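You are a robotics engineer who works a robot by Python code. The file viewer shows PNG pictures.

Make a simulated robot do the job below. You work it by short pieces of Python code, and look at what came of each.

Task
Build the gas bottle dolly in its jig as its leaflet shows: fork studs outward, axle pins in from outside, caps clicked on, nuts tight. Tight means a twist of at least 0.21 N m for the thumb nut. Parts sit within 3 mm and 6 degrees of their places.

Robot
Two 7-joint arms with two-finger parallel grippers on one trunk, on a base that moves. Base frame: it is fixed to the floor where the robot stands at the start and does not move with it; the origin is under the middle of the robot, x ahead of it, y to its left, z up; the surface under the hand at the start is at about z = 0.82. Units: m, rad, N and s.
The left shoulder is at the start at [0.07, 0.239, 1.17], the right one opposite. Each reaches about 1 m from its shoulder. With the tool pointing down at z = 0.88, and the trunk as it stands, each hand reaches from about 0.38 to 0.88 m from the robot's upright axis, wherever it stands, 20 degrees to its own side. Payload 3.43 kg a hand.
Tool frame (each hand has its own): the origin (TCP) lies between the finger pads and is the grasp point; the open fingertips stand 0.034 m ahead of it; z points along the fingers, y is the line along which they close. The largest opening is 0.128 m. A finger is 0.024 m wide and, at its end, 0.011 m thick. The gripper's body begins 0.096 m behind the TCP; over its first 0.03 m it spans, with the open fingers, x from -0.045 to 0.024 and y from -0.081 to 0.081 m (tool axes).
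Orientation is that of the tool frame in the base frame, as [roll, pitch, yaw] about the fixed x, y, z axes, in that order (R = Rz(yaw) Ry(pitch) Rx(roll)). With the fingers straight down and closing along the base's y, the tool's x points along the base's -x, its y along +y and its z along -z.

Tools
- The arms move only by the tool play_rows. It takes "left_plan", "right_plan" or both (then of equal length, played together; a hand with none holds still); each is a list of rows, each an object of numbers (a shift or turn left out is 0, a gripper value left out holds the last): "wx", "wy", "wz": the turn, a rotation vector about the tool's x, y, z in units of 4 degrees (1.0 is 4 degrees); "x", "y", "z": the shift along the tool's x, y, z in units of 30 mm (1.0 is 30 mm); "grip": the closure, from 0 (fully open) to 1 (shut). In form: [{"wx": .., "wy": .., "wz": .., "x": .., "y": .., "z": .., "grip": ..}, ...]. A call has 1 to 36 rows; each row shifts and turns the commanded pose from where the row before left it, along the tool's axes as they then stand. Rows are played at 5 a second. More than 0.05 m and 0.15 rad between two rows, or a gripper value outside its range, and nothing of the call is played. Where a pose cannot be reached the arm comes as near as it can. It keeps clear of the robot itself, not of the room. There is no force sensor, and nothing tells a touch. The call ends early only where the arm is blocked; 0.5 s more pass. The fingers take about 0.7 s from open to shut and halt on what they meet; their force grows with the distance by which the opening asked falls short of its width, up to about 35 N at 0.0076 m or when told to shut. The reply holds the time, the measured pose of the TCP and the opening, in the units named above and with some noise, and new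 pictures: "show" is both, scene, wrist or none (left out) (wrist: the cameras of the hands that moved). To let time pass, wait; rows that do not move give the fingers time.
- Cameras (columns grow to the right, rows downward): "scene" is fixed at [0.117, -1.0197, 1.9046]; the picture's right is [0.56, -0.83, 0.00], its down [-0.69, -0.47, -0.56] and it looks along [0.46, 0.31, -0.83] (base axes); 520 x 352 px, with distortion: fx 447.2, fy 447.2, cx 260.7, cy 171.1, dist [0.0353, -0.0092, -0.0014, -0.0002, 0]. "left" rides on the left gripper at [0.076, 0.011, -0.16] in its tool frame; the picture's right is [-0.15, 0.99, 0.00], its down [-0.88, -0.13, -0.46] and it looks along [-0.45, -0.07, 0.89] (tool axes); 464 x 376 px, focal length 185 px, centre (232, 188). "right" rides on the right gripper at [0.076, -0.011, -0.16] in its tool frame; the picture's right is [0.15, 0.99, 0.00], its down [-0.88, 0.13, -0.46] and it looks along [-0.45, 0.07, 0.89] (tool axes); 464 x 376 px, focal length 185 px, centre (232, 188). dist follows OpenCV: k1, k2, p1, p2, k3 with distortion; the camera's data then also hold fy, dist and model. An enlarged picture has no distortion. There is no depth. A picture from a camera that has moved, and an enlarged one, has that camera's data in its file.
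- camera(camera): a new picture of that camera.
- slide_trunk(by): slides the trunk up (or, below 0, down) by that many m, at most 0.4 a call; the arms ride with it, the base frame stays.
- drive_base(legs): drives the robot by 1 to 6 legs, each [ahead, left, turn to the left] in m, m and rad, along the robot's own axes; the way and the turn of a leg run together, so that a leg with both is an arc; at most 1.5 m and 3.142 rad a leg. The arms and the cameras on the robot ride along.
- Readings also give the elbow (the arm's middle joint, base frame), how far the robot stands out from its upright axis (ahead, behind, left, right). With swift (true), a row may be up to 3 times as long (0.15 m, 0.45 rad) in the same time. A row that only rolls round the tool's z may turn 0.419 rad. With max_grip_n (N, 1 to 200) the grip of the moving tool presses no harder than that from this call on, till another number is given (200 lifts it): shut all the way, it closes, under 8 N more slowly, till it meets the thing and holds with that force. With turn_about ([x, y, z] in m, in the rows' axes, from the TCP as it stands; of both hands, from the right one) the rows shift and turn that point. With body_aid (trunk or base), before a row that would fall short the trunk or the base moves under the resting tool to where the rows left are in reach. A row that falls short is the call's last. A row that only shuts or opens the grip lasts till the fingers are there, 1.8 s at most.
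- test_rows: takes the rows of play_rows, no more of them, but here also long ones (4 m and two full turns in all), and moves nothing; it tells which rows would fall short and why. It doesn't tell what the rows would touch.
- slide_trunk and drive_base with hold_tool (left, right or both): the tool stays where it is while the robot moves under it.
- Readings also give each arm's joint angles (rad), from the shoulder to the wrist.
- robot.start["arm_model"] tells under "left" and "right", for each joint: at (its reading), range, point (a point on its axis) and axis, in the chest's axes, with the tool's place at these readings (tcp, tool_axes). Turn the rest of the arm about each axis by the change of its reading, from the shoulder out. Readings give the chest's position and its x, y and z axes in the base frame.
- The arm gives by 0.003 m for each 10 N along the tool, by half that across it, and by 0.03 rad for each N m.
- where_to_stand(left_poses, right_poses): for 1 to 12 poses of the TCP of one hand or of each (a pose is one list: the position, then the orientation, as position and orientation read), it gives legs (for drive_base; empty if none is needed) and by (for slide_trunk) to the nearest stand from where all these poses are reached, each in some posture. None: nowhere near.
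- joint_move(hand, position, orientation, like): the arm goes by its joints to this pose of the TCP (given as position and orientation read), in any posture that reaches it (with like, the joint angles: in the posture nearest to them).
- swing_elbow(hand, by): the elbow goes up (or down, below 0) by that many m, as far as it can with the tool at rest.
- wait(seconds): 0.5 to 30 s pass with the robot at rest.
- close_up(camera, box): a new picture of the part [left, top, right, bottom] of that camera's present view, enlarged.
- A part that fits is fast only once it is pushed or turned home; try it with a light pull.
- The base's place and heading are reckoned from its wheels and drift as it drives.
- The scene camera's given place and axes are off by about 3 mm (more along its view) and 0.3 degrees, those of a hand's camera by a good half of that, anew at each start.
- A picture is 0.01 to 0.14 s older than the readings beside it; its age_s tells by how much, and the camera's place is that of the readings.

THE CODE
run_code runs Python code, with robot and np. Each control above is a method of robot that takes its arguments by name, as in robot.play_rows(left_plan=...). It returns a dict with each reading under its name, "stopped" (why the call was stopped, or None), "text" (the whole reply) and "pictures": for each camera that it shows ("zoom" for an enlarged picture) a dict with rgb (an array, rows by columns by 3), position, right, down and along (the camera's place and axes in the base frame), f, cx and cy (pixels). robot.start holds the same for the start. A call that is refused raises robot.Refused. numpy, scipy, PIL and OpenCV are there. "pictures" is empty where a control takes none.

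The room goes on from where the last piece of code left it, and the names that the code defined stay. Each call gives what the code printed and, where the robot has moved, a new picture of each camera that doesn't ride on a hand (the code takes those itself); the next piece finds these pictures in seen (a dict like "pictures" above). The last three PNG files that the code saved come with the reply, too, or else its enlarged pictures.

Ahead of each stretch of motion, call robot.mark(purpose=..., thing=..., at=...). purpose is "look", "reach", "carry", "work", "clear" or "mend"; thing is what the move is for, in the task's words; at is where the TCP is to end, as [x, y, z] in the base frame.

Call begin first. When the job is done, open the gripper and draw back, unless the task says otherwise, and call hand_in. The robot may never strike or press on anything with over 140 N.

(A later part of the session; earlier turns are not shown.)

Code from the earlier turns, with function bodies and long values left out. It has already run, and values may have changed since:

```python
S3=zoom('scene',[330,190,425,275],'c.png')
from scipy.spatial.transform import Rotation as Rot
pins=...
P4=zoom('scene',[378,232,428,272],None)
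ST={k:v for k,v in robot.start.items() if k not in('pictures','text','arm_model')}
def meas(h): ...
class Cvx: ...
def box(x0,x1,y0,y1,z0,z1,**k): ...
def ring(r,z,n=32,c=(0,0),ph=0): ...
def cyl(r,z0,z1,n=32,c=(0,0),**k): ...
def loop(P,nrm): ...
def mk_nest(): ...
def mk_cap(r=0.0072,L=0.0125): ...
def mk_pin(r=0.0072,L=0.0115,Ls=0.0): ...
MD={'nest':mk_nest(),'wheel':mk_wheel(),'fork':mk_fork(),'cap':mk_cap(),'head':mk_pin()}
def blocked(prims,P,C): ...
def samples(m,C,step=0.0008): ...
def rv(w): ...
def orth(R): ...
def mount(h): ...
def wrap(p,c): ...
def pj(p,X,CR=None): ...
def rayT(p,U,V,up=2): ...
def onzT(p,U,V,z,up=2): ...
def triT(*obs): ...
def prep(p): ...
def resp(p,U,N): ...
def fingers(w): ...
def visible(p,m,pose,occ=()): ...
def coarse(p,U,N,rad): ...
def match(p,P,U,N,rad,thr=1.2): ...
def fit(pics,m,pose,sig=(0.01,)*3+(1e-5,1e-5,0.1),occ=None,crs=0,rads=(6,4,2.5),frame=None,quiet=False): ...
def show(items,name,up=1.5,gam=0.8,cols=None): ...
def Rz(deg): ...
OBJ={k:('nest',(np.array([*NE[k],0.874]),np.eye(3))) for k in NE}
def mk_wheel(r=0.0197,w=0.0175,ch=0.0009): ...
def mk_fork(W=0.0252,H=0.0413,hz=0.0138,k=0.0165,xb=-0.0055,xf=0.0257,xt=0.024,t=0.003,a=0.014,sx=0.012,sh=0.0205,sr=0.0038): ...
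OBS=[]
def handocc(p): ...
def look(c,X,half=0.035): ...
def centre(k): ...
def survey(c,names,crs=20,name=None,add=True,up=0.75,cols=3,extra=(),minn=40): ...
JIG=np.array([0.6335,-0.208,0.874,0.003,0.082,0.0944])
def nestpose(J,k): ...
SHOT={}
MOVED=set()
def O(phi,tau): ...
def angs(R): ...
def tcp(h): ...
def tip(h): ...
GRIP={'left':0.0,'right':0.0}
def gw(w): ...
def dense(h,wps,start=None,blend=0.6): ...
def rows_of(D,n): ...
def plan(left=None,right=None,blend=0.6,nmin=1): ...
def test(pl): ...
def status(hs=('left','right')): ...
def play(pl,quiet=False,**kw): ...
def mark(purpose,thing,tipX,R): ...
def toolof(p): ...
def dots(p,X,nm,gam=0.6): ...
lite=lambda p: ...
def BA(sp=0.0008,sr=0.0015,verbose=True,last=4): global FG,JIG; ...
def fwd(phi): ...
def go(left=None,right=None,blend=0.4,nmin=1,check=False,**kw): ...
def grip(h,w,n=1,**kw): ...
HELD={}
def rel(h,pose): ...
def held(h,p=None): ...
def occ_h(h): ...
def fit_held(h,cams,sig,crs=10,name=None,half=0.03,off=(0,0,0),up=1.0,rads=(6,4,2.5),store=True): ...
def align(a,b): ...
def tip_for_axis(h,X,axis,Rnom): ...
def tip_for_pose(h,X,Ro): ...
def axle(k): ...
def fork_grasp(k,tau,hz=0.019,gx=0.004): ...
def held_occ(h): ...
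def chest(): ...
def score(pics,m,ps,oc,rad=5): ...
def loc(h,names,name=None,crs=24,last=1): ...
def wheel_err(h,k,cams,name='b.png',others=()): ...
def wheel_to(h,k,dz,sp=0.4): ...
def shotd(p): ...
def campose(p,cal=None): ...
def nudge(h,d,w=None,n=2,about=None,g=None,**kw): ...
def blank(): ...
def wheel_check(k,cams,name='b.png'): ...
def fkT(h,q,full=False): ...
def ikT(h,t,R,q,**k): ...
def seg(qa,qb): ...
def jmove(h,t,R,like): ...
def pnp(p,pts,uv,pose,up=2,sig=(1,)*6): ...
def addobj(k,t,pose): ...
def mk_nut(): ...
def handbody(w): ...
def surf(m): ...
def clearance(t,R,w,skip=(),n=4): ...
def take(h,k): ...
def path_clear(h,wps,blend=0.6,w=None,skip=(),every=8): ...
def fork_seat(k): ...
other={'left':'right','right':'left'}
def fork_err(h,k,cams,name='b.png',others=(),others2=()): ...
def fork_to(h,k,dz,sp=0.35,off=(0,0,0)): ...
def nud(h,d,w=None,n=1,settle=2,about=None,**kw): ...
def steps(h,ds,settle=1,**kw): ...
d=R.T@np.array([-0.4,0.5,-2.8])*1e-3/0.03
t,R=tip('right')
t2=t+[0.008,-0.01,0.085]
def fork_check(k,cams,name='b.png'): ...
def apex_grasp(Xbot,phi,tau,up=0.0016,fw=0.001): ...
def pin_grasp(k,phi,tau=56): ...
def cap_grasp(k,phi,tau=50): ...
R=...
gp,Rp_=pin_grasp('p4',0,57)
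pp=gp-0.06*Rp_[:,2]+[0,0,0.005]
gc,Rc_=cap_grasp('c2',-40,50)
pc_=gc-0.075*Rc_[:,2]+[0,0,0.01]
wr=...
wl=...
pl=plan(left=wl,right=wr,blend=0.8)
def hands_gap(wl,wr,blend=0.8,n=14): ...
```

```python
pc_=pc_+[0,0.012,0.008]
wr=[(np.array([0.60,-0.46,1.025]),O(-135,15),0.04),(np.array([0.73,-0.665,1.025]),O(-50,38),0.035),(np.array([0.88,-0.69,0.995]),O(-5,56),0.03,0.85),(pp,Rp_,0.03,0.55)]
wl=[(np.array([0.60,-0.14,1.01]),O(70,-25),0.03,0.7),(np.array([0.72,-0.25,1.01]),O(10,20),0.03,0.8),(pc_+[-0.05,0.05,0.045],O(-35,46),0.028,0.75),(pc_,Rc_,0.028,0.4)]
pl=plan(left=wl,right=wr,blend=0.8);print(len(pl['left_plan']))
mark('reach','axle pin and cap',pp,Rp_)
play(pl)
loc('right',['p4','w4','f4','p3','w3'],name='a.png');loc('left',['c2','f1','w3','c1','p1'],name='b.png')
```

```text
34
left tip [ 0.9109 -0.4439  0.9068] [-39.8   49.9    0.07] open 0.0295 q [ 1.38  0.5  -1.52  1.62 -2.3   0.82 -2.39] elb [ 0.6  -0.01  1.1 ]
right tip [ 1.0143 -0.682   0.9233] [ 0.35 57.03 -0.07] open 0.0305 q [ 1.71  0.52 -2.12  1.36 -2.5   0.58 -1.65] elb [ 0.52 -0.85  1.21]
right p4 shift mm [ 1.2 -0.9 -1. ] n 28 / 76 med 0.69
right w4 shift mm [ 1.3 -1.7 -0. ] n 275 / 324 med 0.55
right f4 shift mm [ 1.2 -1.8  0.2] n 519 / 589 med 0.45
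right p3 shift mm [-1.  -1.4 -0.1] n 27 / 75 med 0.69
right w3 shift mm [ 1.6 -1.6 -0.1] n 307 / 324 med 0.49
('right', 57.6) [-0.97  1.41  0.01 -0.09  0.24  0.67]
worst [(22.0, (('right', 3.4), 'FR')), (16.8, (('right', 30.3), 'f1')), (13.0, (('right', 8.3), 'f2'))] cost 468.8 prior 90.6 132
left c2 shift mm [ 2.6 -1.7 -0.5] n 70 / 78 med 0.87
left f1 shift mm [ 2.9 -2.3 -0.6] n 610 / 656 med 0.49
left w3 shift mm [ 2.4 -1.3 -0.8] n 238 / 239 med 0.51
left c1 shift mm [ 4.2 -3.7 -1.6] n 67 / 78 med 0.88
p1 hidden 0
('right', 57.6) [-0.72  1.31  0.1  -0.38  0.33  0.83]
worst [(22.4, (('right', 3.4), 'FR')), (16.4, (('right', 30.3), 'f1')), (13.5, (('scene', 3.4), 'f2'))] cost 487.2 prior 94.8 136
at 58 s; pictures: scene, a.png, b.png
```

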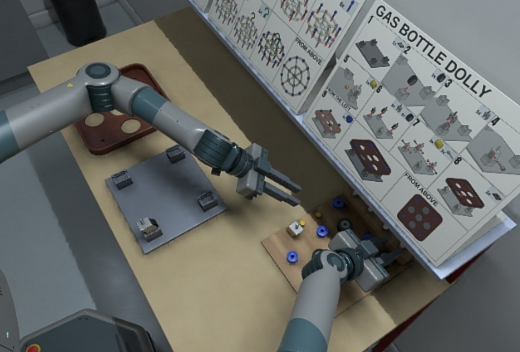

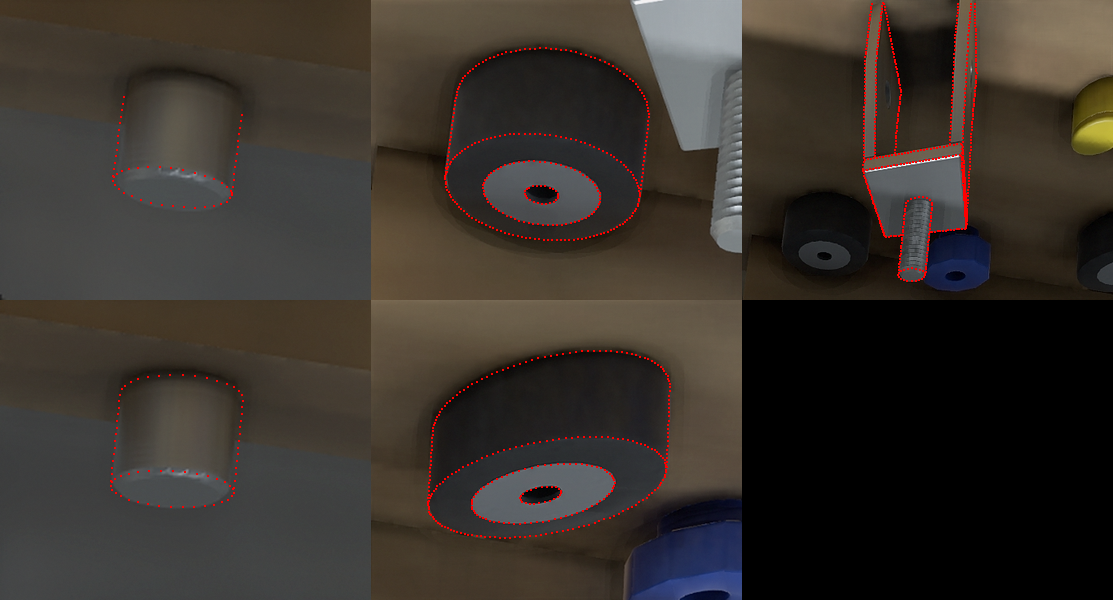

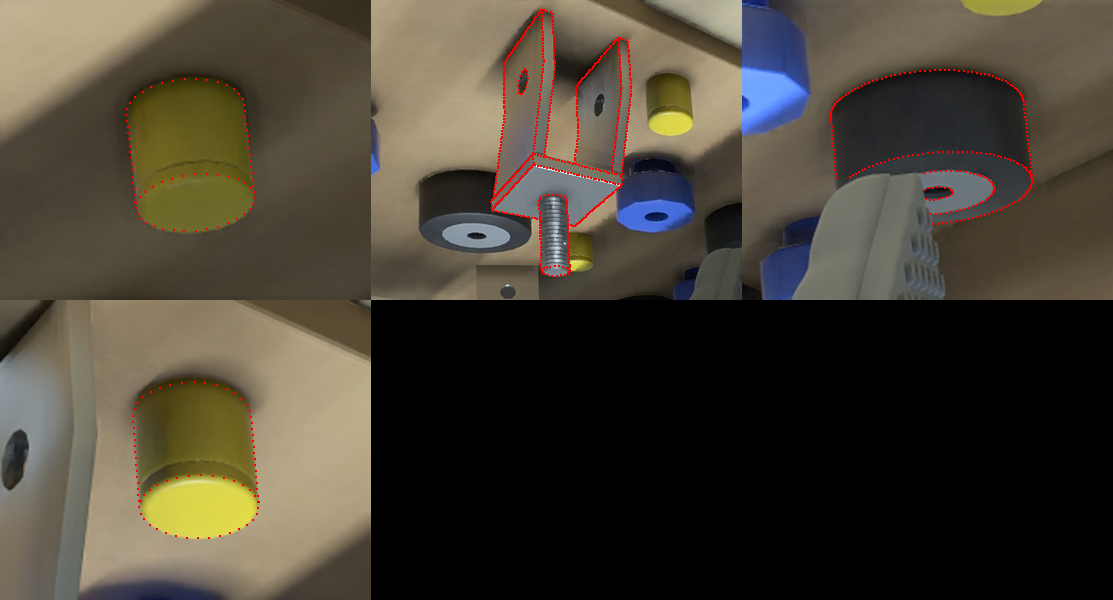

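```python
_match=match
THR=[0.6]
def match(p,P,U,N,rad,thr=None): return _match(p,P,U,N,rad,THR[0])
OBS[:]=[o for o in OBS if not o[1].startswith('p')]
def mk_pin(r=0.007,L=0.012,Ls=0.0,c=0.0007):
    pr=[Cvx(np.r_[ring(r,0),ring(r,L-c),ring(r-c,L)],skip=lambda p,q:p[2]>L-1e-6 and q[2]>L-1e-6 and False)]
    if Ls:pr.append(cyl(0.003,-Ls,0,20))
    return dict(pr=pr,ln=[])
MD['head']=mk_pin();MD['cap']=mk_cap(0.007,0.013)
shelfocc=[([box(0.928,1.15,-0.85,0.5,1.103,1.118,edges=False)],(np.zeros(3),np.eye(3)))]
rack_=OBJ.pop('rack')
survey('right',['p4','p3','p2','p1'],crs=14,name='a.png',cols=4,up=0.7,minn=20)
survey('scene',['p4','p3','p2','p1'],crs=8,name='b.png',cols=4,up=0.65,minn=20,extra=shelfocc+[(handbody(0.03),tcp('right'))])
BA(verbose=1,last=2);print([OBJ[k][1][0] for k in pins])
```

```text
right p4 shift mm [-0.4  0.1  0.2] n 73 / 97 med 0.76
right p3 shift mm [-1.5 -0.6  0.2] n 78 / 96 med 0.68
right p2 shift mm [ 0.3  0.6 -0.8] n 77 / 96 med 0.59
right p1 shift mm [-0.6  0.6 -0.4] n 77 / 97 med 0.87
p4 hidden 4
p3 hidden 6
p2 hidden 8
p1 hidden 8
left [-0.22 -0.7   2.58 -0.14  0.3  -3.13] sd [0.2 0.3 0.3 0.9 0.8 0.7]
right [-0.25 -1.57  0.35  0.83 -0.93  1.66] sd [0.2 0.3 0.4 0.9 0.8 0.7]
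scene [-7.84 -4.92  9.12 -2.3   5.1  -0.62] sd [1.1 1.2 0.6 1.  1.  0.7]
jig [ 0.6359 -0.2024  0.8685  0.0002  0.082   0.0937] sd [0.21 0.21 0.34 0.73 0.04 0.06] FG [0.0116 0.0008 0.035 ] dz {'cap': -4.9, 'fork': -4.6, 'head': -0.6, 'wheel': -4.8}
('left', 57.6) [-2.16  1.34  0.01 -0.67 -1.74 -0.73]
('right', 57.6) [-0.73  1.32  0.11 -0.43  0.38  0.83]
worst [(22.4, (('right', 3.4), 'FR')), (16.4, (('right', 30.3), 'f1')), (13.5, (('scene', 3.4), 'f2'))] cost 487.9 prior 95.2 138
[array([ 1.0542, -0.5037,  0.8729]), array([ 1.0541, -0.5634,  0.8729]), array([ 1.0541, -0.6231,  0.8729]), array([ 1.054 , -0.6828,  0.8729])]
at 58 s; pictures: a.png
```

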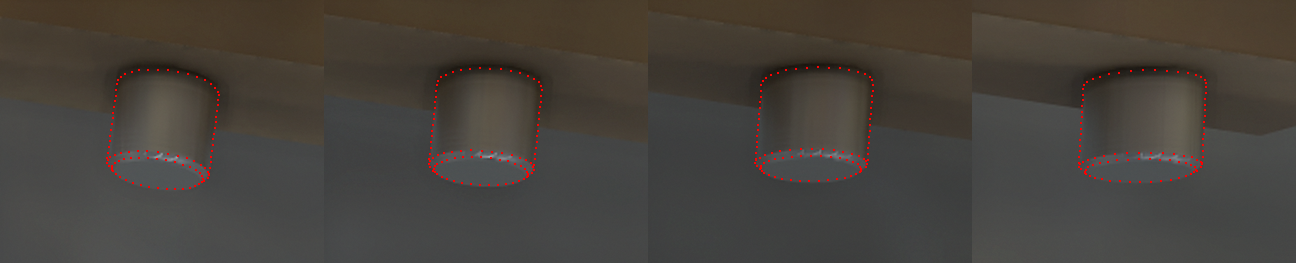

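```python
P4w=wrap(P4,'scene');print(onzT(P4w,508,233,0.8849),[onzT(wrap(S3,'scene'),*q,0.8849) for q in[(337,24),(459,160),(589,304),(724,458)]])
OBJ['rack']=rack_
gp,Rp_=pin_grasp('p4',0,57);gc,Rc_=cap_grasp('c2',-40,50)
wr=[(gp-0.02*Rp_[:,2]+[0,0,0.002],Rp_,0.028,0.35),(gp+[0,0,0.001],Rp_,0.028,0.2)]
wl=[(gc-0.03*Rc_[:,2]+[0,0,0.003],Rc_,0.026,0.35),(gc+[0,0,0.001],Rc_,0.026,0.25)]
path_clear('left',wl,skip=['c2'],every=12,blend=0.4)
def go2(left=None,right=None,blend=0.4,settle=1,**kw):
    pl=plan(left,right,blend)
    return play({k:v+[dict(grip=v[-1]['grip'])]*settle for k,v in pl.items()},**kw)
mark('reach','axle pin and cap',gp,Rp_)
go2(wl,wr)
rack_=OBJ.pop('rack')
loc('right',['p4','p3','w3','f4','w4'],name='a.png');loc('left',['c2','f1','w3','c1'],name='b.png')
for h,(g,Rg) in(('right',pin_grasp('p4',0,57)),('left',cap_grasp('c2',-40,50))):
    t,R=tip(h);print(h,'to go mm',(g-t)*1e3,'tool',R.T@(g-t)*1e3,angs(R))
```

```text
[ 1.0532 -0.6828  0.8849] [array([ 1.0525, -0.5045,  0.8849]), array([ 1.0528, -0.5633,  0.8849]), array([ 1.0533, -0.6228,  0.8849]), array([ 1.0528, -0.6828,  0.8849])]
24:f12/999 24:f12/999 22:f12/999 20:f12/999 19:f12/999 15:f13/999 10:f13/999 9:f13/999 9:f13/999 8:f13/999 8:f13/999 8:f13/999 8:f13/999 8:f13/999 7:f13/999
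left tip [ 0.956  -0.4941  0.8426] [-40.11  50.1   -0.11] open 0.0264 q [ 1.32  0.32 -1.55  1.31 -2.28  0.68 -2.49] elb [ 0.61 -0.08  1.07]
right tip [ 1.062  -0.6828  0.8864] [-0.09 56.89 -0.09] open 0.0285 q [ 1.62  0.4  -2.14  1.08 -2.41  0.45 -1.73] elb [ 0.54 -0.8   1.18]
right p4 shift mm [ 1.5 -0.7  0.5] n 72 / 95 med 0.59
right p3 shift mm [ 1.4 -0.6  0.4] n 74 / 96 med 0.62
right w3 shift mm [ 1.  -0.5  0.3] n 298 / 324 med 0.50
right f4 shift mm [ 0.4 -1.1  0.8] n 402 / 428 med 0.44
right w4 shift mm [ 0.8 -0.7  0.6] n 282 / 324 med 0.61
('right', 59.7) [-1.23  1.86 -0.4   0.16  0.65  0.27]
worst [(22.1, (('right', 3.4), 'FR')), (16.2, (('right', 30.3), 'f1')), (13.9, (('scene', 3.4), 'FR'))] cost 501.6 prior 96.3 143
left c2 shift mm [ 0.4 -0.   0.5] n 63 / 80 med 0.80
left f1 shift mm [ 1.6 -1.2 -0.3] n 591 / 662 med 0.66
left w3 shift mm [-0.4  1.   0.4] n 155 / 160 med 0.51
left c1 shift mm [ 1.3 -0.8 -0.3] n 65 / 79 med 0.56
('left', 59.7) [-2.75  1.49  0.38 -0.18 -0.43 -0.6 ]
worst [(22.3, (('right', 3.4), 'FR')), (15.9, (('right', 30.3), 'f1')), (15.7, (('scene', 3.4), 'FR'))] cost 521.2 prior 99.4 147
right to go mm [-0.2074 -0.7147 -1.3638] tool [ 1.2553 -0.7135  0.5734] [-0.13 56.87 -0.07]
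left to go mm [ 0.5592  0.788  -2.3866] tool [1.8785 0.9685 1.4707] [-40.1   50.03  -0.13]
at 60 s; pictures: scene, a.png, b.png
```

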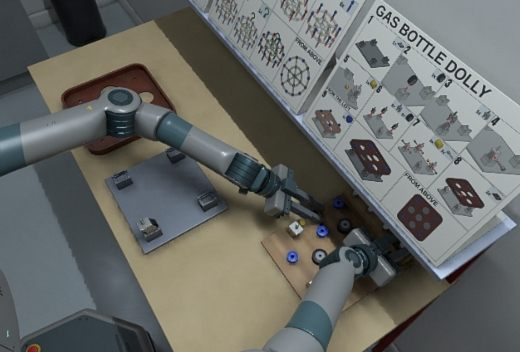

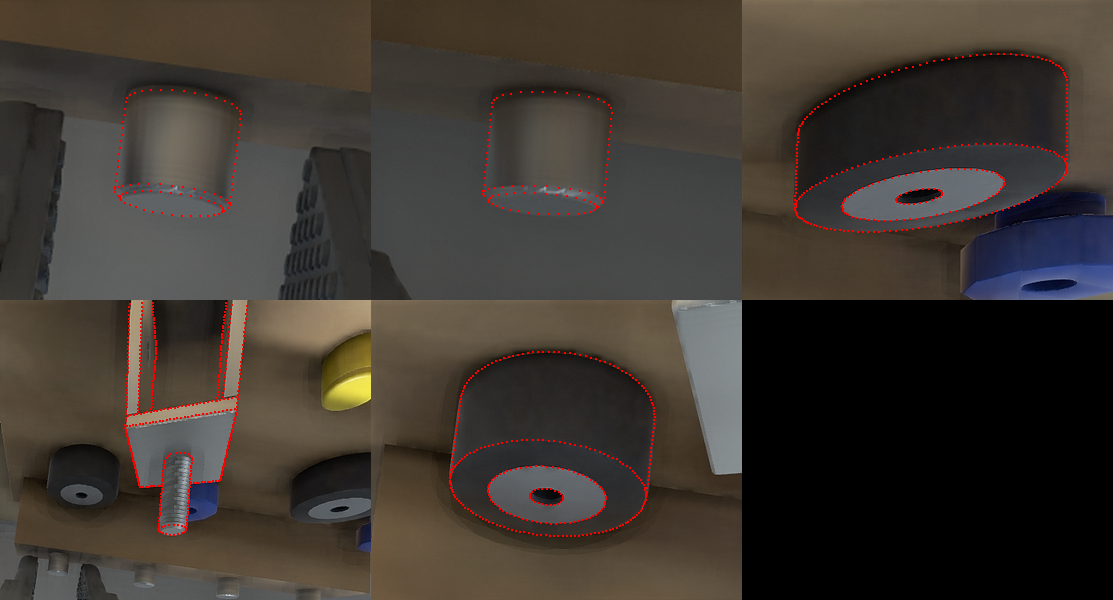

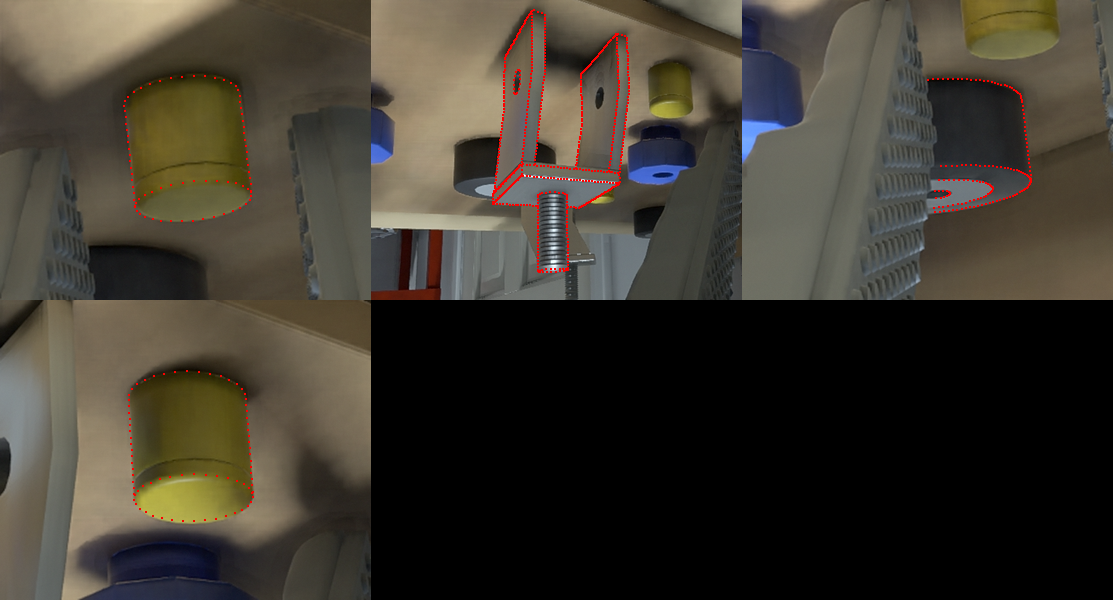

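```python
OBJ['rack']=rack_
rr=nudge('right',[-0.0008,-0.0006,-0.0012],n=1,rows=True);rl=nudge('left',[0.0002,0.0008,-0.002],n=1,rows=True)
play({'right_plan':rr+[{},dict(grip=1.0)],'left_plan':rl+[{},dict(grip=1.0)]})
rack_=OBJ.pop('rack');o4,oc2=OBJ.pop('p4'),OBJ.pop('c2');MOVED|={'p4','c2'}
loc('right',['p3','p2','w3','f4','w4']);loc('left',['f1','w3','c1'])
OBJ['rack']=rack_;OBJ['p4'],OBJ['c2']=o4,oc2
take('right','p4');take('left','c2')
fit_held('right',['right'],(0.001,0.001,0.0005,0.03,0.03,0.03),name='a.png',up=1.3,half=0.018,off=(0,0,0.006))
fit_held('left',['left'],(0.001,0.001,0.0005,0.03,0.03,0.03),name='b.png',up=1.3,half=0.018,off=(0,0,-0.006))
print(HELD['right'][2],HELD['left'][2])
```

```text
right tip [ 1.0608 -0.6826  0.8841] [-0.18 57.    0.07] open 0.0126 q [ 1.62  0.4  -2.14  1.08 -2.42  0.45 -1.72] elb [ 0.55 -0.8   1.17]
left tip [ 0.9559 -0.4917  0.8404] [-40.16  50.02  -0.03] open 0.0133 q [ 1.32  0.32 -1.55  1.3  -2.28  0.67 -2.49] elb [ 0.61 -0.08  1.06]
right p3 shift mm [ 0.4  0.7 -0.4] n 76 / 94 med 0.40
right p2 shift mm [ 0.8  1.  -0.4] n 77 / 96 med 0.48
right w3 shift mm [ 0.2  0.5 -0.3] n 307 / 324 med 0.48
right f4 shift mm [-0.2  0.6 -0.5] n 417 / 455 med 0.52
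right w4 shift mm [ 0.2  0.8 -0.6] n 295 / 324 med 0.54
('right', 60.8) [-0.93  0.97  0.21 -1.3   1.18  0.95]
worst [(22.2, (('right', 3.4), 'FR')), (16.2, (('scene', 3.4), 'FR')), (15.7, (('right', 30.3), 'f1'))] cost 532.2 prior 100.0 152
left f1 shift mm [ 0.3  0.2 -0.2] n 601 / 663 med 0.69
left w3 shift mm [-0.2  0.7  0.1] n 95 / 95 med 0.73
left c1 shift mm [ 0.   0.7 -0. ] n 69 / 79 med 0.62
('right', 60.8) [-0.78  0.91  0.18 -1.38  1.15  0.96]
worst [(22.3, (('right', 3.4), 'FR')), (17.8, (('scene', 3.4), 'FR')), (15.5, (('right', 30.3), 'f1'))] cost 544.5 prior 101.3 155
  fit n [43] med px 0.47
  held p4 shift(tool,mm) [-0.34 -0.13  0.01] turn(tool,deg) [-0.09  0.68  0.15]
  fit n [51] med px 0.84
  held c2 shift(tool,mm) [-0.59  0.46 -0.04] turn(tool,deg) [ 0.06  1.74 -0.07]
(array([ 0.0129, -0.    ,  0.0006]), array([[-0.5348, -0.0159, -0.8448],
       [-0.0245,  0.9997, -0.0033],
       [ 0.8446,  0.019 , -0.535 ]])) (array([ 0.0031, -0.0002, -0.0079]), array([[-0.446 ,  0.4298, -0.7851],
       [ 0.6931,  0.7208,  0.0008],
       [ 0.5663, -0.5438, -0.6194]]))
at 61 s; pictures: scene, a.png, b.png
```

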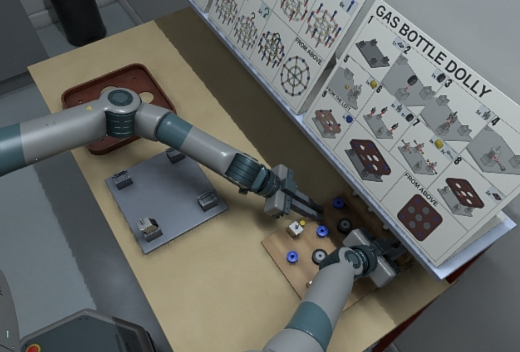

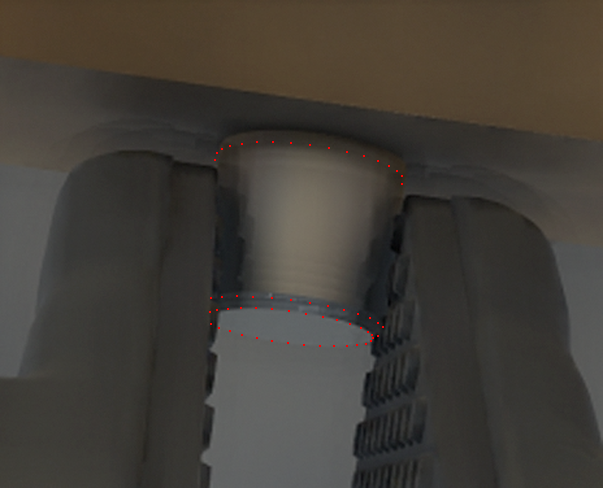

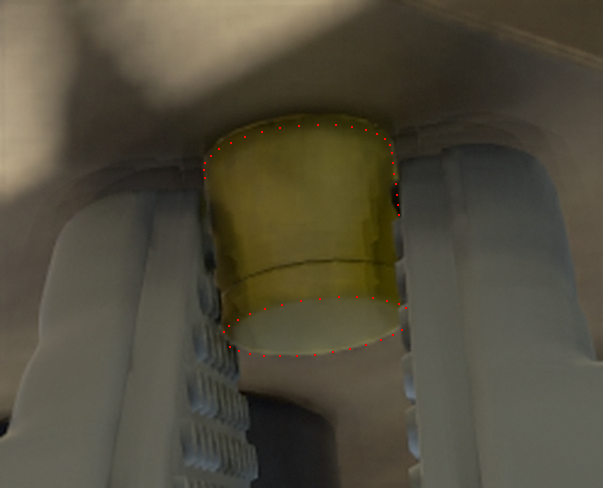

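```python
tr,Rr_=tip('right');tl,Rl=tip('left')
wr=[(tr+[0,0,0.046],Rr_,None,0.25)];wl=[(tl+[0,0.002,0.02],Rl,None,0.3),(tl+[-0.03,0.05,0.08],Rl,None,0.6)]
path_clear('left',wl,every=10,blend=0.4,w=0.014)
mark('carry','axle pin and cap',tr+[0,0,0.046],Rr_)
go2(wl,wr,settle=0)
pa=look('right',held('right')[0]+[0,0,-0.018],0.04);pb=look('left',held('right')[0]+[0,0,-0.018],0.04)
show([(pa,),(pb,)],'a.png',up=1.5,gam=0.55)
```

```text
12:c13/30n2 12:c13/30n2 13:f13/30n2 14:f13/30n2 16:f13/31n2 19:n22/32n2 21:f13/31c1 23:f13/29c1 26:f13/38c1 28:f13/46f1 33:f13/41f1 39:f12/38f1 40:f12/39f1
left tip [ 0.9269 -0.4426  0.9227] [-40.15  50.13  -0.09] open 0.0133 q [ 1.42  0.48 -1.52  1.57 -2.22  0.8  -2.44] elb [ 0.6  -0.01  1.11]
right tip [ 1.0605 -0.6841  0.9318] [-0.24 56.87 -0.09] open 0.0126 q [ 1.71  0.42 -2.17  1.12 -2.3   0.47 -1.8 ] elb [ 0.54 -0.8   1.21]
at 63 s; pictures: scene, a.png
```

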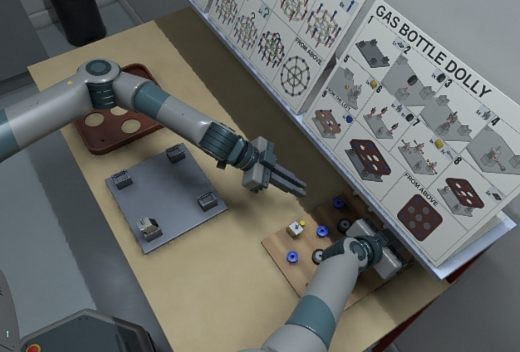

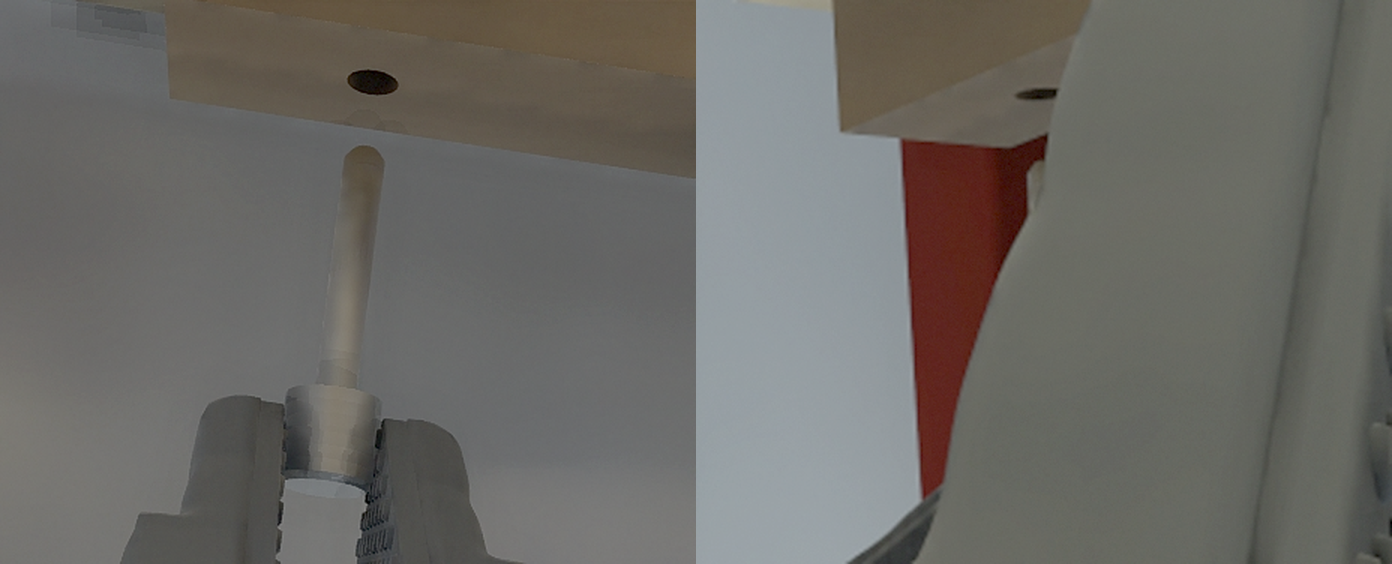

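```python
def mk_fullpin(Ls=0.036,rs=0.0029,r=0.007,L=0.012,c=0.0007,tl=0.0022,tr=0.0014):
    return dict(pr=[Cvx(np.r_[ring(r,0),ring(r,L-c),ring(r-c,L)]),Cvx(np.r_[ring(rs,0,20),ring(rs,-Ls+tl,20),ring(tr,-Ls,20)],skip=lambda p,q:(abs(p[2]-q[2])<1e-6 and p[2]>-Ls+1e-4))],ln=[])
MD['pin']=mk_fullpin();HELD['right']=('p4',MD['pin'],HELD['right'][2])
CL=0.0136;MD['cap']=mk_cap(0.007,0.013);MD['hcap']=mk_cap(0.007,CL);HELD['left']=('c2',MD['hcap'],HELD['left'][2])
fit_held('right',['right'],(0.0005,0.0005,0.0005,0.02,0.01,0.02),name='a.png',up=1.2,half=0.032,off=(0,0,-0.012))
def hole(k):
    X,R=OBJ['F'+k][1];return X+R@[0,0,0.0139]
def side(k): return 1.0 if k[1]=='L' else -1.0     # outward along v
FW=0.0126;LS=0.036
def pin_pose(h,k,gap,Rnom):
    """gap: from the pin's tip to the fork's outer face (negative: inserted)"""
    n=nestpose(JIG,k)[1][:,1]*side(k);return tip_for_axis(h,hole(k)+n*(FW+LS+gap),n,Rnom)
def cap_pose(h,k,gap,Rnom):
    """gap: from the cap's mouth to the fork's inner face"""
    n=-nestpose(JIG,k)[1][:,1]*side(k);return tip_for_axis(h,hole(k)+n*(FW+CL+gap),n,Rnom)
tp_,Rp2=pin_pose('right','NR',0.02,O(-90,-33));tc_,Rc2=cap_pose('left','NR',0.04,O(90,-40))
print(tp_,angs(Rp2),tc_,angs(Rc2))
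tr,Rr_=tip('right')
wr=[(np.array([1.0,-0.70,0.945]),Rr_,None,0.5),(np.array([0.87,-0.715,1.0]),O(-3,54),None,0.8),(np.array([0.71,-0.61,1.01]),O(-45,15)),(np.array([0.575,-0.45,0.965]),O(-85,-27)),(tp_+[0,-0.02,0.025],Rp2,None,0.7),(tp_,Rp2,None,0.35)]
wl=[(np.array([0.85,-0.33,1.0]),O(-15,38),None,0.7),(np.array([0.68,-0.19,1.0]),O(55,-12),None,0.9),(tc_+[0.005,0.035,0.06],Rc2,None,0.8),(tc_,Rc2,None,0.35)]
path_clear('right',wr,every=24,blend=0.8,w=0.014);path_clear('left',wl,every=24,blend=0.8,w=0.014);hands_gap(wl,wr)
pl=plan(left=wl,right=wr,blend=0.8);r=test(pl)
```

```text
fit n [131] med px 0.51
  held p4 shift(tool,mm) [ 0.14  0.14 -0.02] turn(tool,deg) [ 0.02  0.02 -0.05]
[ 0.5542 -0.3761  0.8703] [-89.88 -32.33  -0.  ] [ 0.5541 -0.2323  0.8687] [ 89.93 -38.27   0.  ]
22:shelf5/11rack 23:shelf5/12rack 28:shelf5/15rack 36:shelf5/24rack 44:shelf5/43f4 50:shelf5/41f4 65:f40/53f4 95:shelf4/70f5 91:f51/63f5 74:f50/67f5 95:shelf4/71f5 97:shelf4/75f5 101:shelf4/93f5 108:shelf4/109f5 117:shelf4/125f5 129:f50/135f5 144:f50/149n1 124:n10/157FR 138:FNR0/129FR 118:FNR0/103NR 96:FNR0/81NR 71:FNR0/57NR 57:FNR0/37NR 47:FNR0/24NR 40:NR0/17NR 39:NR0/16NR
41:f12/41f1 41:f12/43f1 46:f12/53f1 51:shelf4/77f1 55:shelf5/103f1 65:shelf4/109FR 74:shelf5/118FR 88:shelf5/121FR 101:shelf5/121FR 95:FR0/122FR 98:shelf5/122FR 102:shelf4/123FR 102:shelf4/124FL 103:shelf4/125FL 102:shelf4/126FL 106:shelf4/117FNR 103:FL0/101FNR 96:NL0/84FNR 75:NL0/76FNR 70:NL0/75FNR 72:FNR0/75FNR 64:FNR0/69NL 58:FNR0/67NR 47:FNR0/58NR 39:FNR0/49NR 33:FNR0/41NR 29:NR0/36NR
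gap [151, 168, 206, 227, 234, 209, 209, 194, 207, 222, 237, 185, 137, 124]
test 32 rows: every row is in reach
at 63 s; pictures: scene, a.png
```

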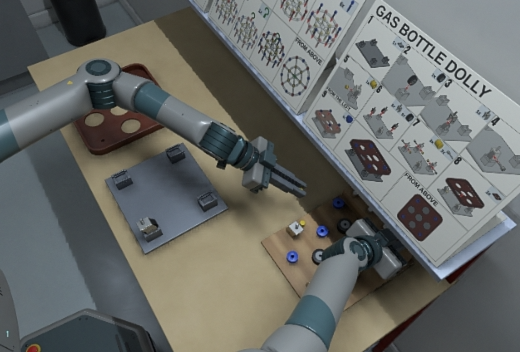

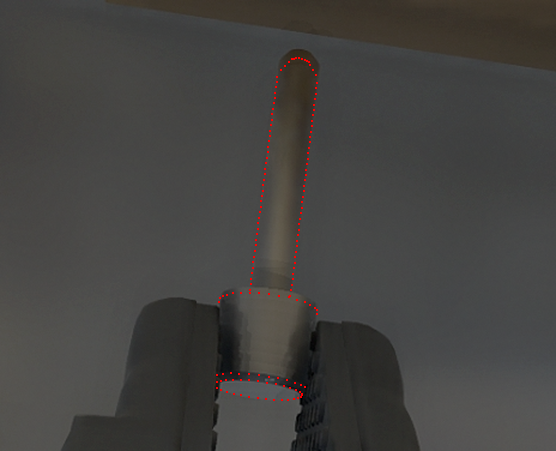

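```python
LS=0.0373;MD['pin']=mk_fullpin(Ls=LS,tl=0.0027,tr=0.0012);HELD['right']=('p4',MD['pin'],HELD['right'][2])
mark('carry','axle pin and cap',tp_,Rp2)
play({k:v+[{}] for k,v in pl.items()})
def allocc(skip=()):
    TC={h:tcp(h) for h in('left','right')};W={h:ST[h+'_opening'] for h in TC}
    o=[(fingers(W[h]),TC[h]) for h in TC]+[(MD[t]['pr'],ps) for k,(t,ps) in OBJ.items() if k not in skip and ps[0][0]<0.78]
    return o+[(HELD[h][1]['pr'],held(h)) for h in HELD if h not in skip]
def loc(h,names,name=None,crs=24,last=1):
    o=other[h];ex=sum([held_occ(a) for a in HELD],[])+[(handbody(ST[o+'_opening']),tcp(o))]
    ob=survey(h,names,crs=crs,name=name,up=0.8,extra=ex);BA(verbose=0,last=0);print('  shot',h,np.round(SHOT.get((h,ST['clock']),np.zeros(6))*1e3,1));return ob
loc('right',['NR','FR']);loc('left',['NR','FR'])
X=hole('NR')
pics=[look('right',X+[0,-0.04,0],0.05),look('left',X+[0,0.0,0],0.07),look('scene',X+[0,-0.03,0],0.05)]
show([(p,[(MD['pin'],held('right')),(MD['hcap'],held('left')),(MD['fork'],OBJ['FNR'][1])],allocc(('FNR','left','right'))) for p in pics],'a.png',up=1.4)
```

```text
left tip [ 0.557  -0.2324  0.8668] [ 89.59 -38.21   0.03] open 0.0133 q [ 1.12  1.23 -1.34  2.33 -1.51  0.92 -0.51] elb [0.4  0.23 1.1 ]
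right tip [ 0.5541 -0.3771  0.8698] [-89.83 -32.31  -0.2 ] open 0.0126 q [ 1.75  0.5  -2.    2.2  -1.66  0.63  0.01] elb [ 0.52 -0.84  1.23]
right NR shift mm [-1.4 -1.2  0.6] n 344 / 371 med 0.32
right FR shift mm [-2.2 -1.5  0.7] n 860 / 911 med 0.49
('left', 3.4) [ 0.06  2.16 -0.23 -1.51  1.32 -0.39]
('right', 3.4) [ 0.43  1.23  0.88  2.78 -1.35  0.51]
('left', 6.8) [-2.24  0.89  0.33 -1.02 -1.41  1.3 ]
('right', 6.8) [-0.07  0.69 -0.53 -0.68  0.33 -0.73]
('left', 8.3) [-2.13  1.35  1.   -0.4  -0.15  0.28]
('right', 8.3) [-0.08  0.46 -0.97 -0.38 -0.21 -0.63]
('left', 14.9) [ 0.42  0.31  0.19  0.12 -0.85 -1.85]
('left', 15.7) [ 0.24 -0.69  0.48 -0.87 -1.09 -1.49]
('left', 16.3) [ 0.99  0.18  0.27 -0.13 -1.29 -0.38]
('left', 16.9) [-0.04  0.51  0.81 -0.08 -0.92 -0.87]
('left', 17.5) [ 0.34  0.27 -0.31 -0.01 -0.51 -0.34]
('left', 18.1) [ 0.08 -0.75  0.87 -0.89 -1.11 -2.17]
('left', 19.8) [ 0.53  0.23 -0.22  0.33 -0.35  0.47]
('right', 30.3) [ 0.46  0.45 -0.9   0.27  0.65 -0.02]
('right', 32.1) [-0.62  1.72 -0.86  1.04  0.56  0.96]
('left', 38.7) [ 0.67 -1.57 -0.49 -0.93  0.3   0.89]
('right', 38.7) [-0.22  0.87 -1.17 -1.68 -0.75 -1.12]
('left', 39.8) [ 0.6  -1.5  -0.26 -1.12  0.52  1.27]
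('right', 39.8) [ 0.87 -0.58 -0.25 -0.7  -0.86 -0.81]
('right', 40.5) [ 0.79  0.25 -0.61  0.08 -0.8   0.17]
('left', 40.5) [ 0.61 -1.59 -0.33 -1.16  0.71  1.52]
('left', 41.2) [ 0.65 -1.51 -0.31 -1.1   0.45  1.14]
('right', 41.2) [ 0.31 -0.28  0.69  0.45 -0.03  0.64]
('left', 42.9) [ 0.33 -1.38  0.04 -1.2   0.79  1.09]
('right', 42.9) [ 0.2   0.59 -0.14  0.21 -0.45  0.07]
('right', 43.9) [ 0.15  0.26 -0.32 -0.31 -0.26 -0.98]
('left', 43.9) [-0.57  0.02  0.52 -0.13  0.56 -0.03]
('left', 44.6) [ 0.42 -1.62  0.22 -1.53 -0.    0.1 ]
('right', 44.6) [ 0.12 -0.92  0.74  0.1  -0.04  1.59]
('left', 45.2) [ 0.41 -1.57  0.2  -1.6  -0.15 -0.07]
('right', 45.2) [ 1.33 -0.14  0.42  0.57 -0.91  0.19]
('left', 45.8) [ 0.43 -1.64  0.1  -1.55 -0.25 -0.05]
('right', 45.8) [ 0.01  0.85  0.17  0.62 -0.14 -0.28]
('left', 47.1) [ 0.42 -1.85  0.02 -1.59  0.43  0.69]
('right', 47.1) [ 0.37 -0.47  0.56 -0.51 -0.04 -1.34]
('right', 49.5) [-0.09 -0.28 -0.85 -0.66 -0.2   0.39]
('left', 49.5) [ 0.31 -1.65  0.19 -1.58  0.29  0.63]
('left', 57.6) [-1.2   0.8  -0.06 -0.75 -1.68 -0.83]
('right', 57.6) [-0.01  0.73  0.01 -0.46 -0.1   0.74]
('right', 59.7) [-0.73  1.57 -0.55  0.08  0.29  0.15]
('left', 59.7) [-2.38  1.4   0.27 -0.21 -0.48 -0.78]
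('left', 60.8) [-2.43  0.57  0.34  0.02  0.25  0.08]
('right', 60.8) [-0.83  0.88  0.16 -1.34  1.18  0.98]
('right', 70.6) [ 1.08  0.71  0.    0.4  -0.84 -0.05]
worst [(21.9, (('right', 3.4), 'FR')), (17.8, (('scene', 3.4), 'FR')), (15.5, (('right', 30.3), 'f1'))] cost 550.3 prior 102.8 157
  shot right [ 1.1  0.7  0.   0.4 -0.8 -0.1]
left NR shift mm [-0.9  1.1  1.4] n 359 / 375 med 0.46
left FR shift mm [-1.8  1.   1.2] n 799 / 908 med 0.50
('left', 3.4) [ 0.04  2.19 -0.2  -1.47  1.33 -0.38]
('right', 3.4) [ 0.42  1.24  0.89  2.81 -1.34  0.55]
('left', 6.8) [-2.28  0.9   0.33 -1.   -1.45  1.36]
('right', 6.8) [-0.09  0.71 -0.53 -0.68  0.37 -0.74]
('left', 8.3) [-2.16  1.37  1.   -0.39 -0.15  0.29]
('right', 8.3) [-0.1   0.47 -0.99 -0.36 -0.19 -0.62]
('left', 14.9) [ 0.39  0.32  0.21  0.12 -0.84 -1.9 ]
('left', 15.7) [ 0.21 -0.69  0.5  -0.87 -1.09 -1.53]
('left', 16.3) [ 0.96  0.18  0.29 -0.13 -1.29 -0.42]
('left', 16.9) [-0.08  0.51  0.84 -0.08 -0.92 -0.92]
('left', 17.5) [ 0.3   0.27 -0.28 -0.01 -0.51 -0.38]
('left', 18.1) [ 0.04 -0.74  0.9  -0.89 -1.11 -2.22]
('left', 19.8) [ 0.51  0.23 -0.21  0.32 -0.33  0.45]
('right', 30.3) [ 0.44  0.46 -0.92  0.28  0.67 -0.01]
('right', 32.1) [-0.64  1.73 -0.88  1.05  0.58  0.96]
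('left', 38.7) [ 0.64 -1.58 -0.48 -0.95  0.32  0.84]
('right', 38.7) [-0.25  0.85 -1.17 -1.66 -0.69 -1.17]
('left', 39.8) [ 0.57 -1.5  -0.25 -1.14  0.53  1.22]
('right', 39.8) [ 0.84 -0.58 -0.24 -0.71 -0.83 -0.82]
('right', 40.5) [ 0.77  0.25 -0.6   0.08 -0.78  0.17]
('left', 40.5) [ 0.58 -1.6  -0.32 -1.18  0.72  1.47]
('left', 41.2) [ 0.63 -1.52 -0.3  -1.12  0.47  1.09]
('right', 41.2) [ 0.29 -0.28  0.7   0.45 -0.01  0.64]
('left', 42.9) [ 0.3  -1.39  0.05 -1.22  0.81  1.05]
('right', 42.9) [ 0.17  0.59 -0.13  0.21 -0.42  0.07]
('right', 43.9) [ 0.12  0.26 -0.31 -0.32 -0.23 -0.99]
('left', 43.9) [-0.6   0.01  0.54 -0.15  0.57 -0.07]
('left', 44.6) [ 0.39 -1.63  0.23 -1.55  0.01  0.05]
('right', 44.6) [ 0.1  -0.92  0.76  0.1  -0.02  1.59]
('left', 45.2) [ 0.38 -1.58  0.21 -1.62 -0.14 -0.12]
('right', 45.2) [ 1.3  -0.14  0.44  0.56 -0.89  0.18]
('left', 45.8) [ 0.4  -1.65  0.11 -1.56 -0.23 -0.1 ]
('right', 45.8) [-0.02  0.85  0.18  0.61 -0.11 -0.29]
('left', 47.1) [ 0.39 -1.86  0.03 -1.61  0.45  0.64]
('right', 47.1) [ 0.35 -0.47  0.57 -0.52 -0.01 -1.34]
('right', 49.5) [-0.12 -0.28 -0.84 -0.67 -0.17  0.38]
('left', 49.5) [ 0.28 -1.66  0.2  -1.59  0.31  0.58]
('left', 57.6) [-1.22  0.83 -0.06 -0.75 -1.69 -0.83]
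('right', 57.6) [-0.03  0.74  0.01 -0.47 -0.08  0.76]
('right', 59.7) [-0.75  1.58 -0.56  0.08  0.31  0.17]
('left', 59.7) [-2.41  1.43  0.28 -0.21 -0.5  -0.77]
('left', 60.8) [-2.46  0.6   0.35  0.02  0.24  0.09]
('right', 60.8) [-0.85  0.89  0.15 -1.34  1.19  1.  ]
('left', 70.6) [ 1.18 -0.16 -0.41 -0.09 -0.83  0.97]
('right', 70.6) [ 1.06  0.73  0.02  0.42 -0.83 -0.05]
worst [(21.8, (('right', 3.4), 'FR')), (18.2, (('scene', 3.4), 'FR')), (15.5, (('right', 30.3), 'f1'))] cost 558.4 prior 105.5 159
  shot left [ 1.2 -0.2 -0.4 -0.1 -0.8  1. ]
at 71 s; pictures: scene, a.png
```

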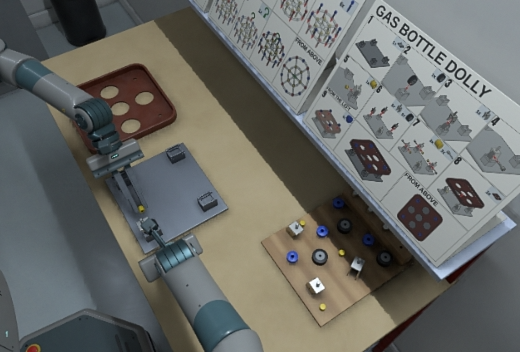

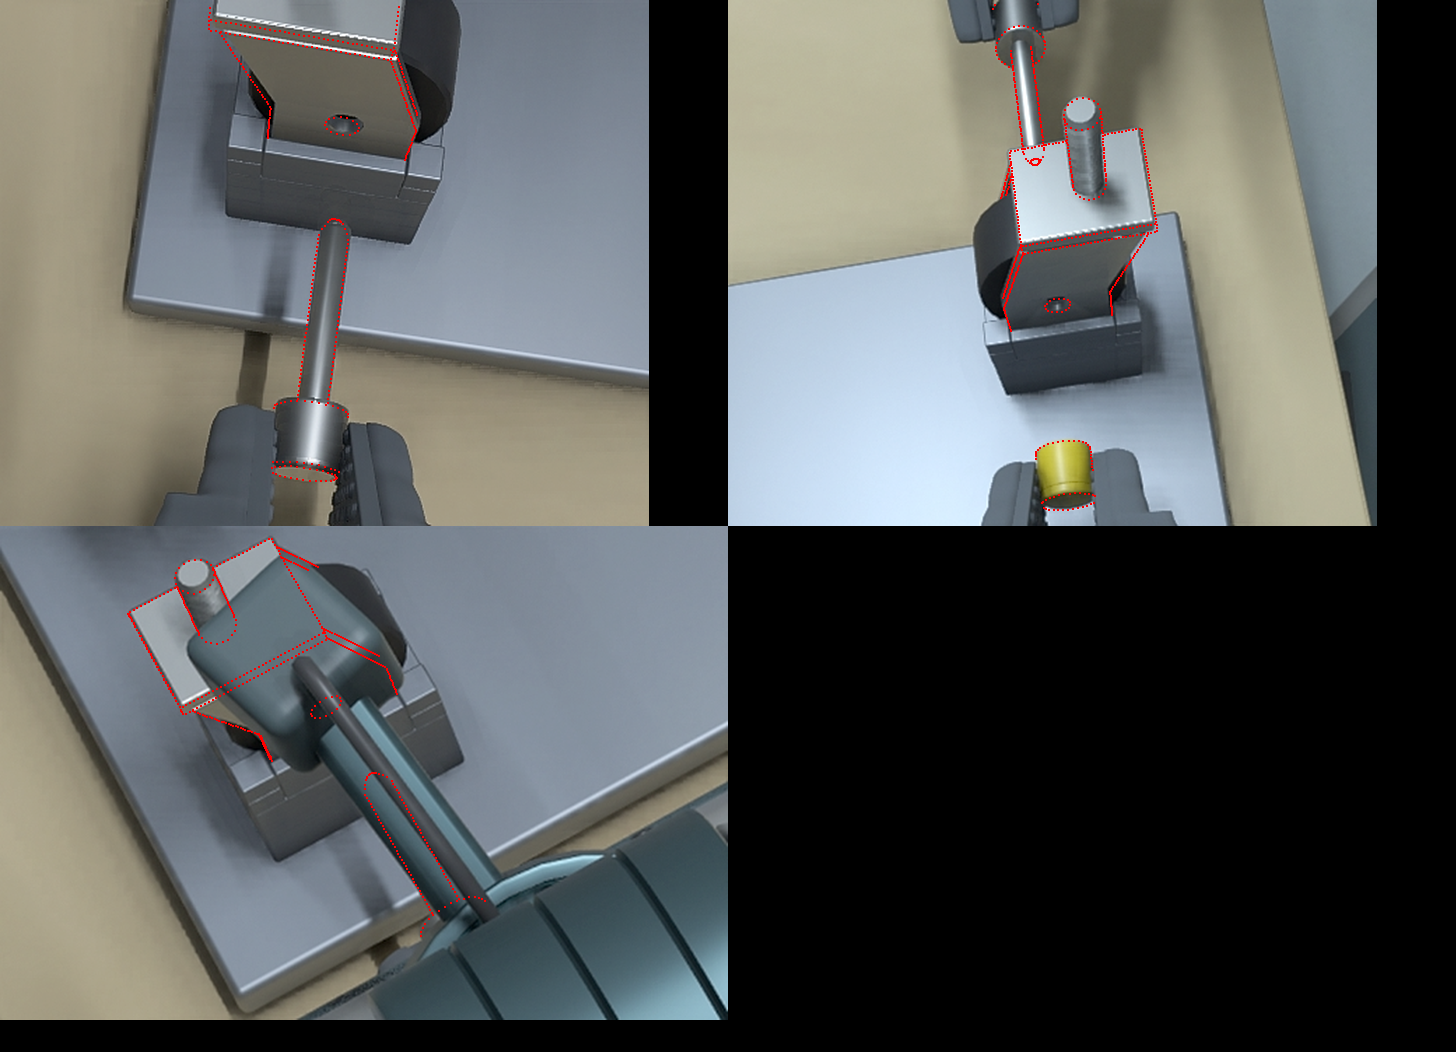

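```python
import io,contextlib
def qBA():
    with contextlib.redirect_stdout(io.StringIO()) as f:BA(verbose=0,last=1)
    return f.getvalue().splitlines()[-1]
def loc(h,names,name=None,crs=24,last=1,verbose=False):
    o=other[h];ex=sum([held_occ(a) for a in HELD],[])+[(handbody(ST[o+'_opening']),tcp(o))]
    with contextlib.redirect_stdout(io.StringIO()) as f:ob=survey(h,names,crs=crs,name=name,up=0.8,extra=ex)
    w=qBA()
    if verbose:print(f.getvalue())
    wv=float(w.split('[(')[1].split(',')[0])
    print('  loc',h,[(o_[1],len(o_[2])) for o_ in ob],np.round(SHOT.get((h,ST['clock']),np.zeros(6))*1e3,1),w if wv>30 else '');return ob
def fit2(h,cams,sig,half=0.03,off=(0,0,0),name=None,up=1.3,crs=8,store=True,rads=(5,3.5,2.5)):
    k,m,_=HELD[h];ps0=held(h);pics=[look(c,ps0[0]+ps0[1]@np.array(off),half) for c in cams];R=tip(h)[1];oc0=allocc((h,))
    hb=[(handbody(ST[a+'_opening'])[4:],tcp(a)) for a in('left','right')]
    oc=lambda p:oc0+(hb if p['cam']=='scene' else [])
    ps,ob=fit(pics,m,ps0,sig=sig,occ=oc,crs=crs,frame=R,rads=rads)
    print('  held',k,'shift(tool,mm)',np.round(R.T@(ps[0]-ps0[0])*1e3,2),'turn(tool,deg)',np.round(np.degrees(R.T@Rot.from_matrix(ps[1]@ps0[1].T).as_rotvec()),2))
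    if store:HELD[h]=(k,m,rel(h,ps))
    if name:show([(p,[(m,ps)],oc) for p in pics],name,up=up,cols=len(pics))
    return ps
def pin_err(h,k):
    X,R=held(h);n=nestpose(JIG,k)[1][:,1]*side(k);T_=X-R[:,2]*LS;e=T_-(hole(k)+n*FW);eh=X-hole(k)
    print('pin tip - hole: u %.2f z %.2f gap %.2f | head u %.2f z %.2f'%(e[0]*1e3,e[2]*1e3,e@n*1e3,eh[0]*1e3,eh[2]*1e3));return e
def cap_err(h,k):
    X,R=held(h);n=-nestpose(JIG,k)[1][:,1]*side(k);T_=X-R[:,2]*CL;e=T_-(hole(k)+n*FW)
    print('cap mouth - hole: u %.2f z %.2f gap %.2f | tilt deg u %.1f z %.1f'%(e[0]*1e3,e[2]*1e3,e@n*1e3,np.degrees(R[0,2]),np.degrees(R[2,2])));return e
fork_check('NR',['left','right'],name=None)
fit2('right',['right','left'],(0.001,0.0005,0.001,0.02,0.03,0.02),half=0.032,off=(0,0,-0.012),name='a.png')
fit2('left',['left','right','scene'],(0.001,0.0005,0.001,0.02,0.03,0.02),half=0.018,off=(0,0,-0.006),name='b.png',up=0.9)
pin_err('right','NR');cap_err('left','NR')
```

```text
fit n [392, 387] med px 0.75
fork NR - seat [ 0.77 -0.07  0.31] [-0.22  0.14  0.02]
  fit n [139, 111] med px 0.41
  held p4 shift(tool,mm) [-0.09  0.05 -0.02] turn(tool,deg) [-0.24 -0.58  0.25]
  fit n [48, 45, 55] med px 0.92
  held c2 shift(tool,mm) [ 0.38  0.12 -0.27] turn(tool,deg) [ 0.13 -0.62 -0.16]
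pin tip - hole: u 0.85 z -1.73 gap 19.05 | head u 0.64 z -1.36
cap mouth - hole: u 2.90 z -2.57 gap 39.25 | tilt deg u 0.1 z 0.7
at 71 s; pictures: a.png, b.png
```

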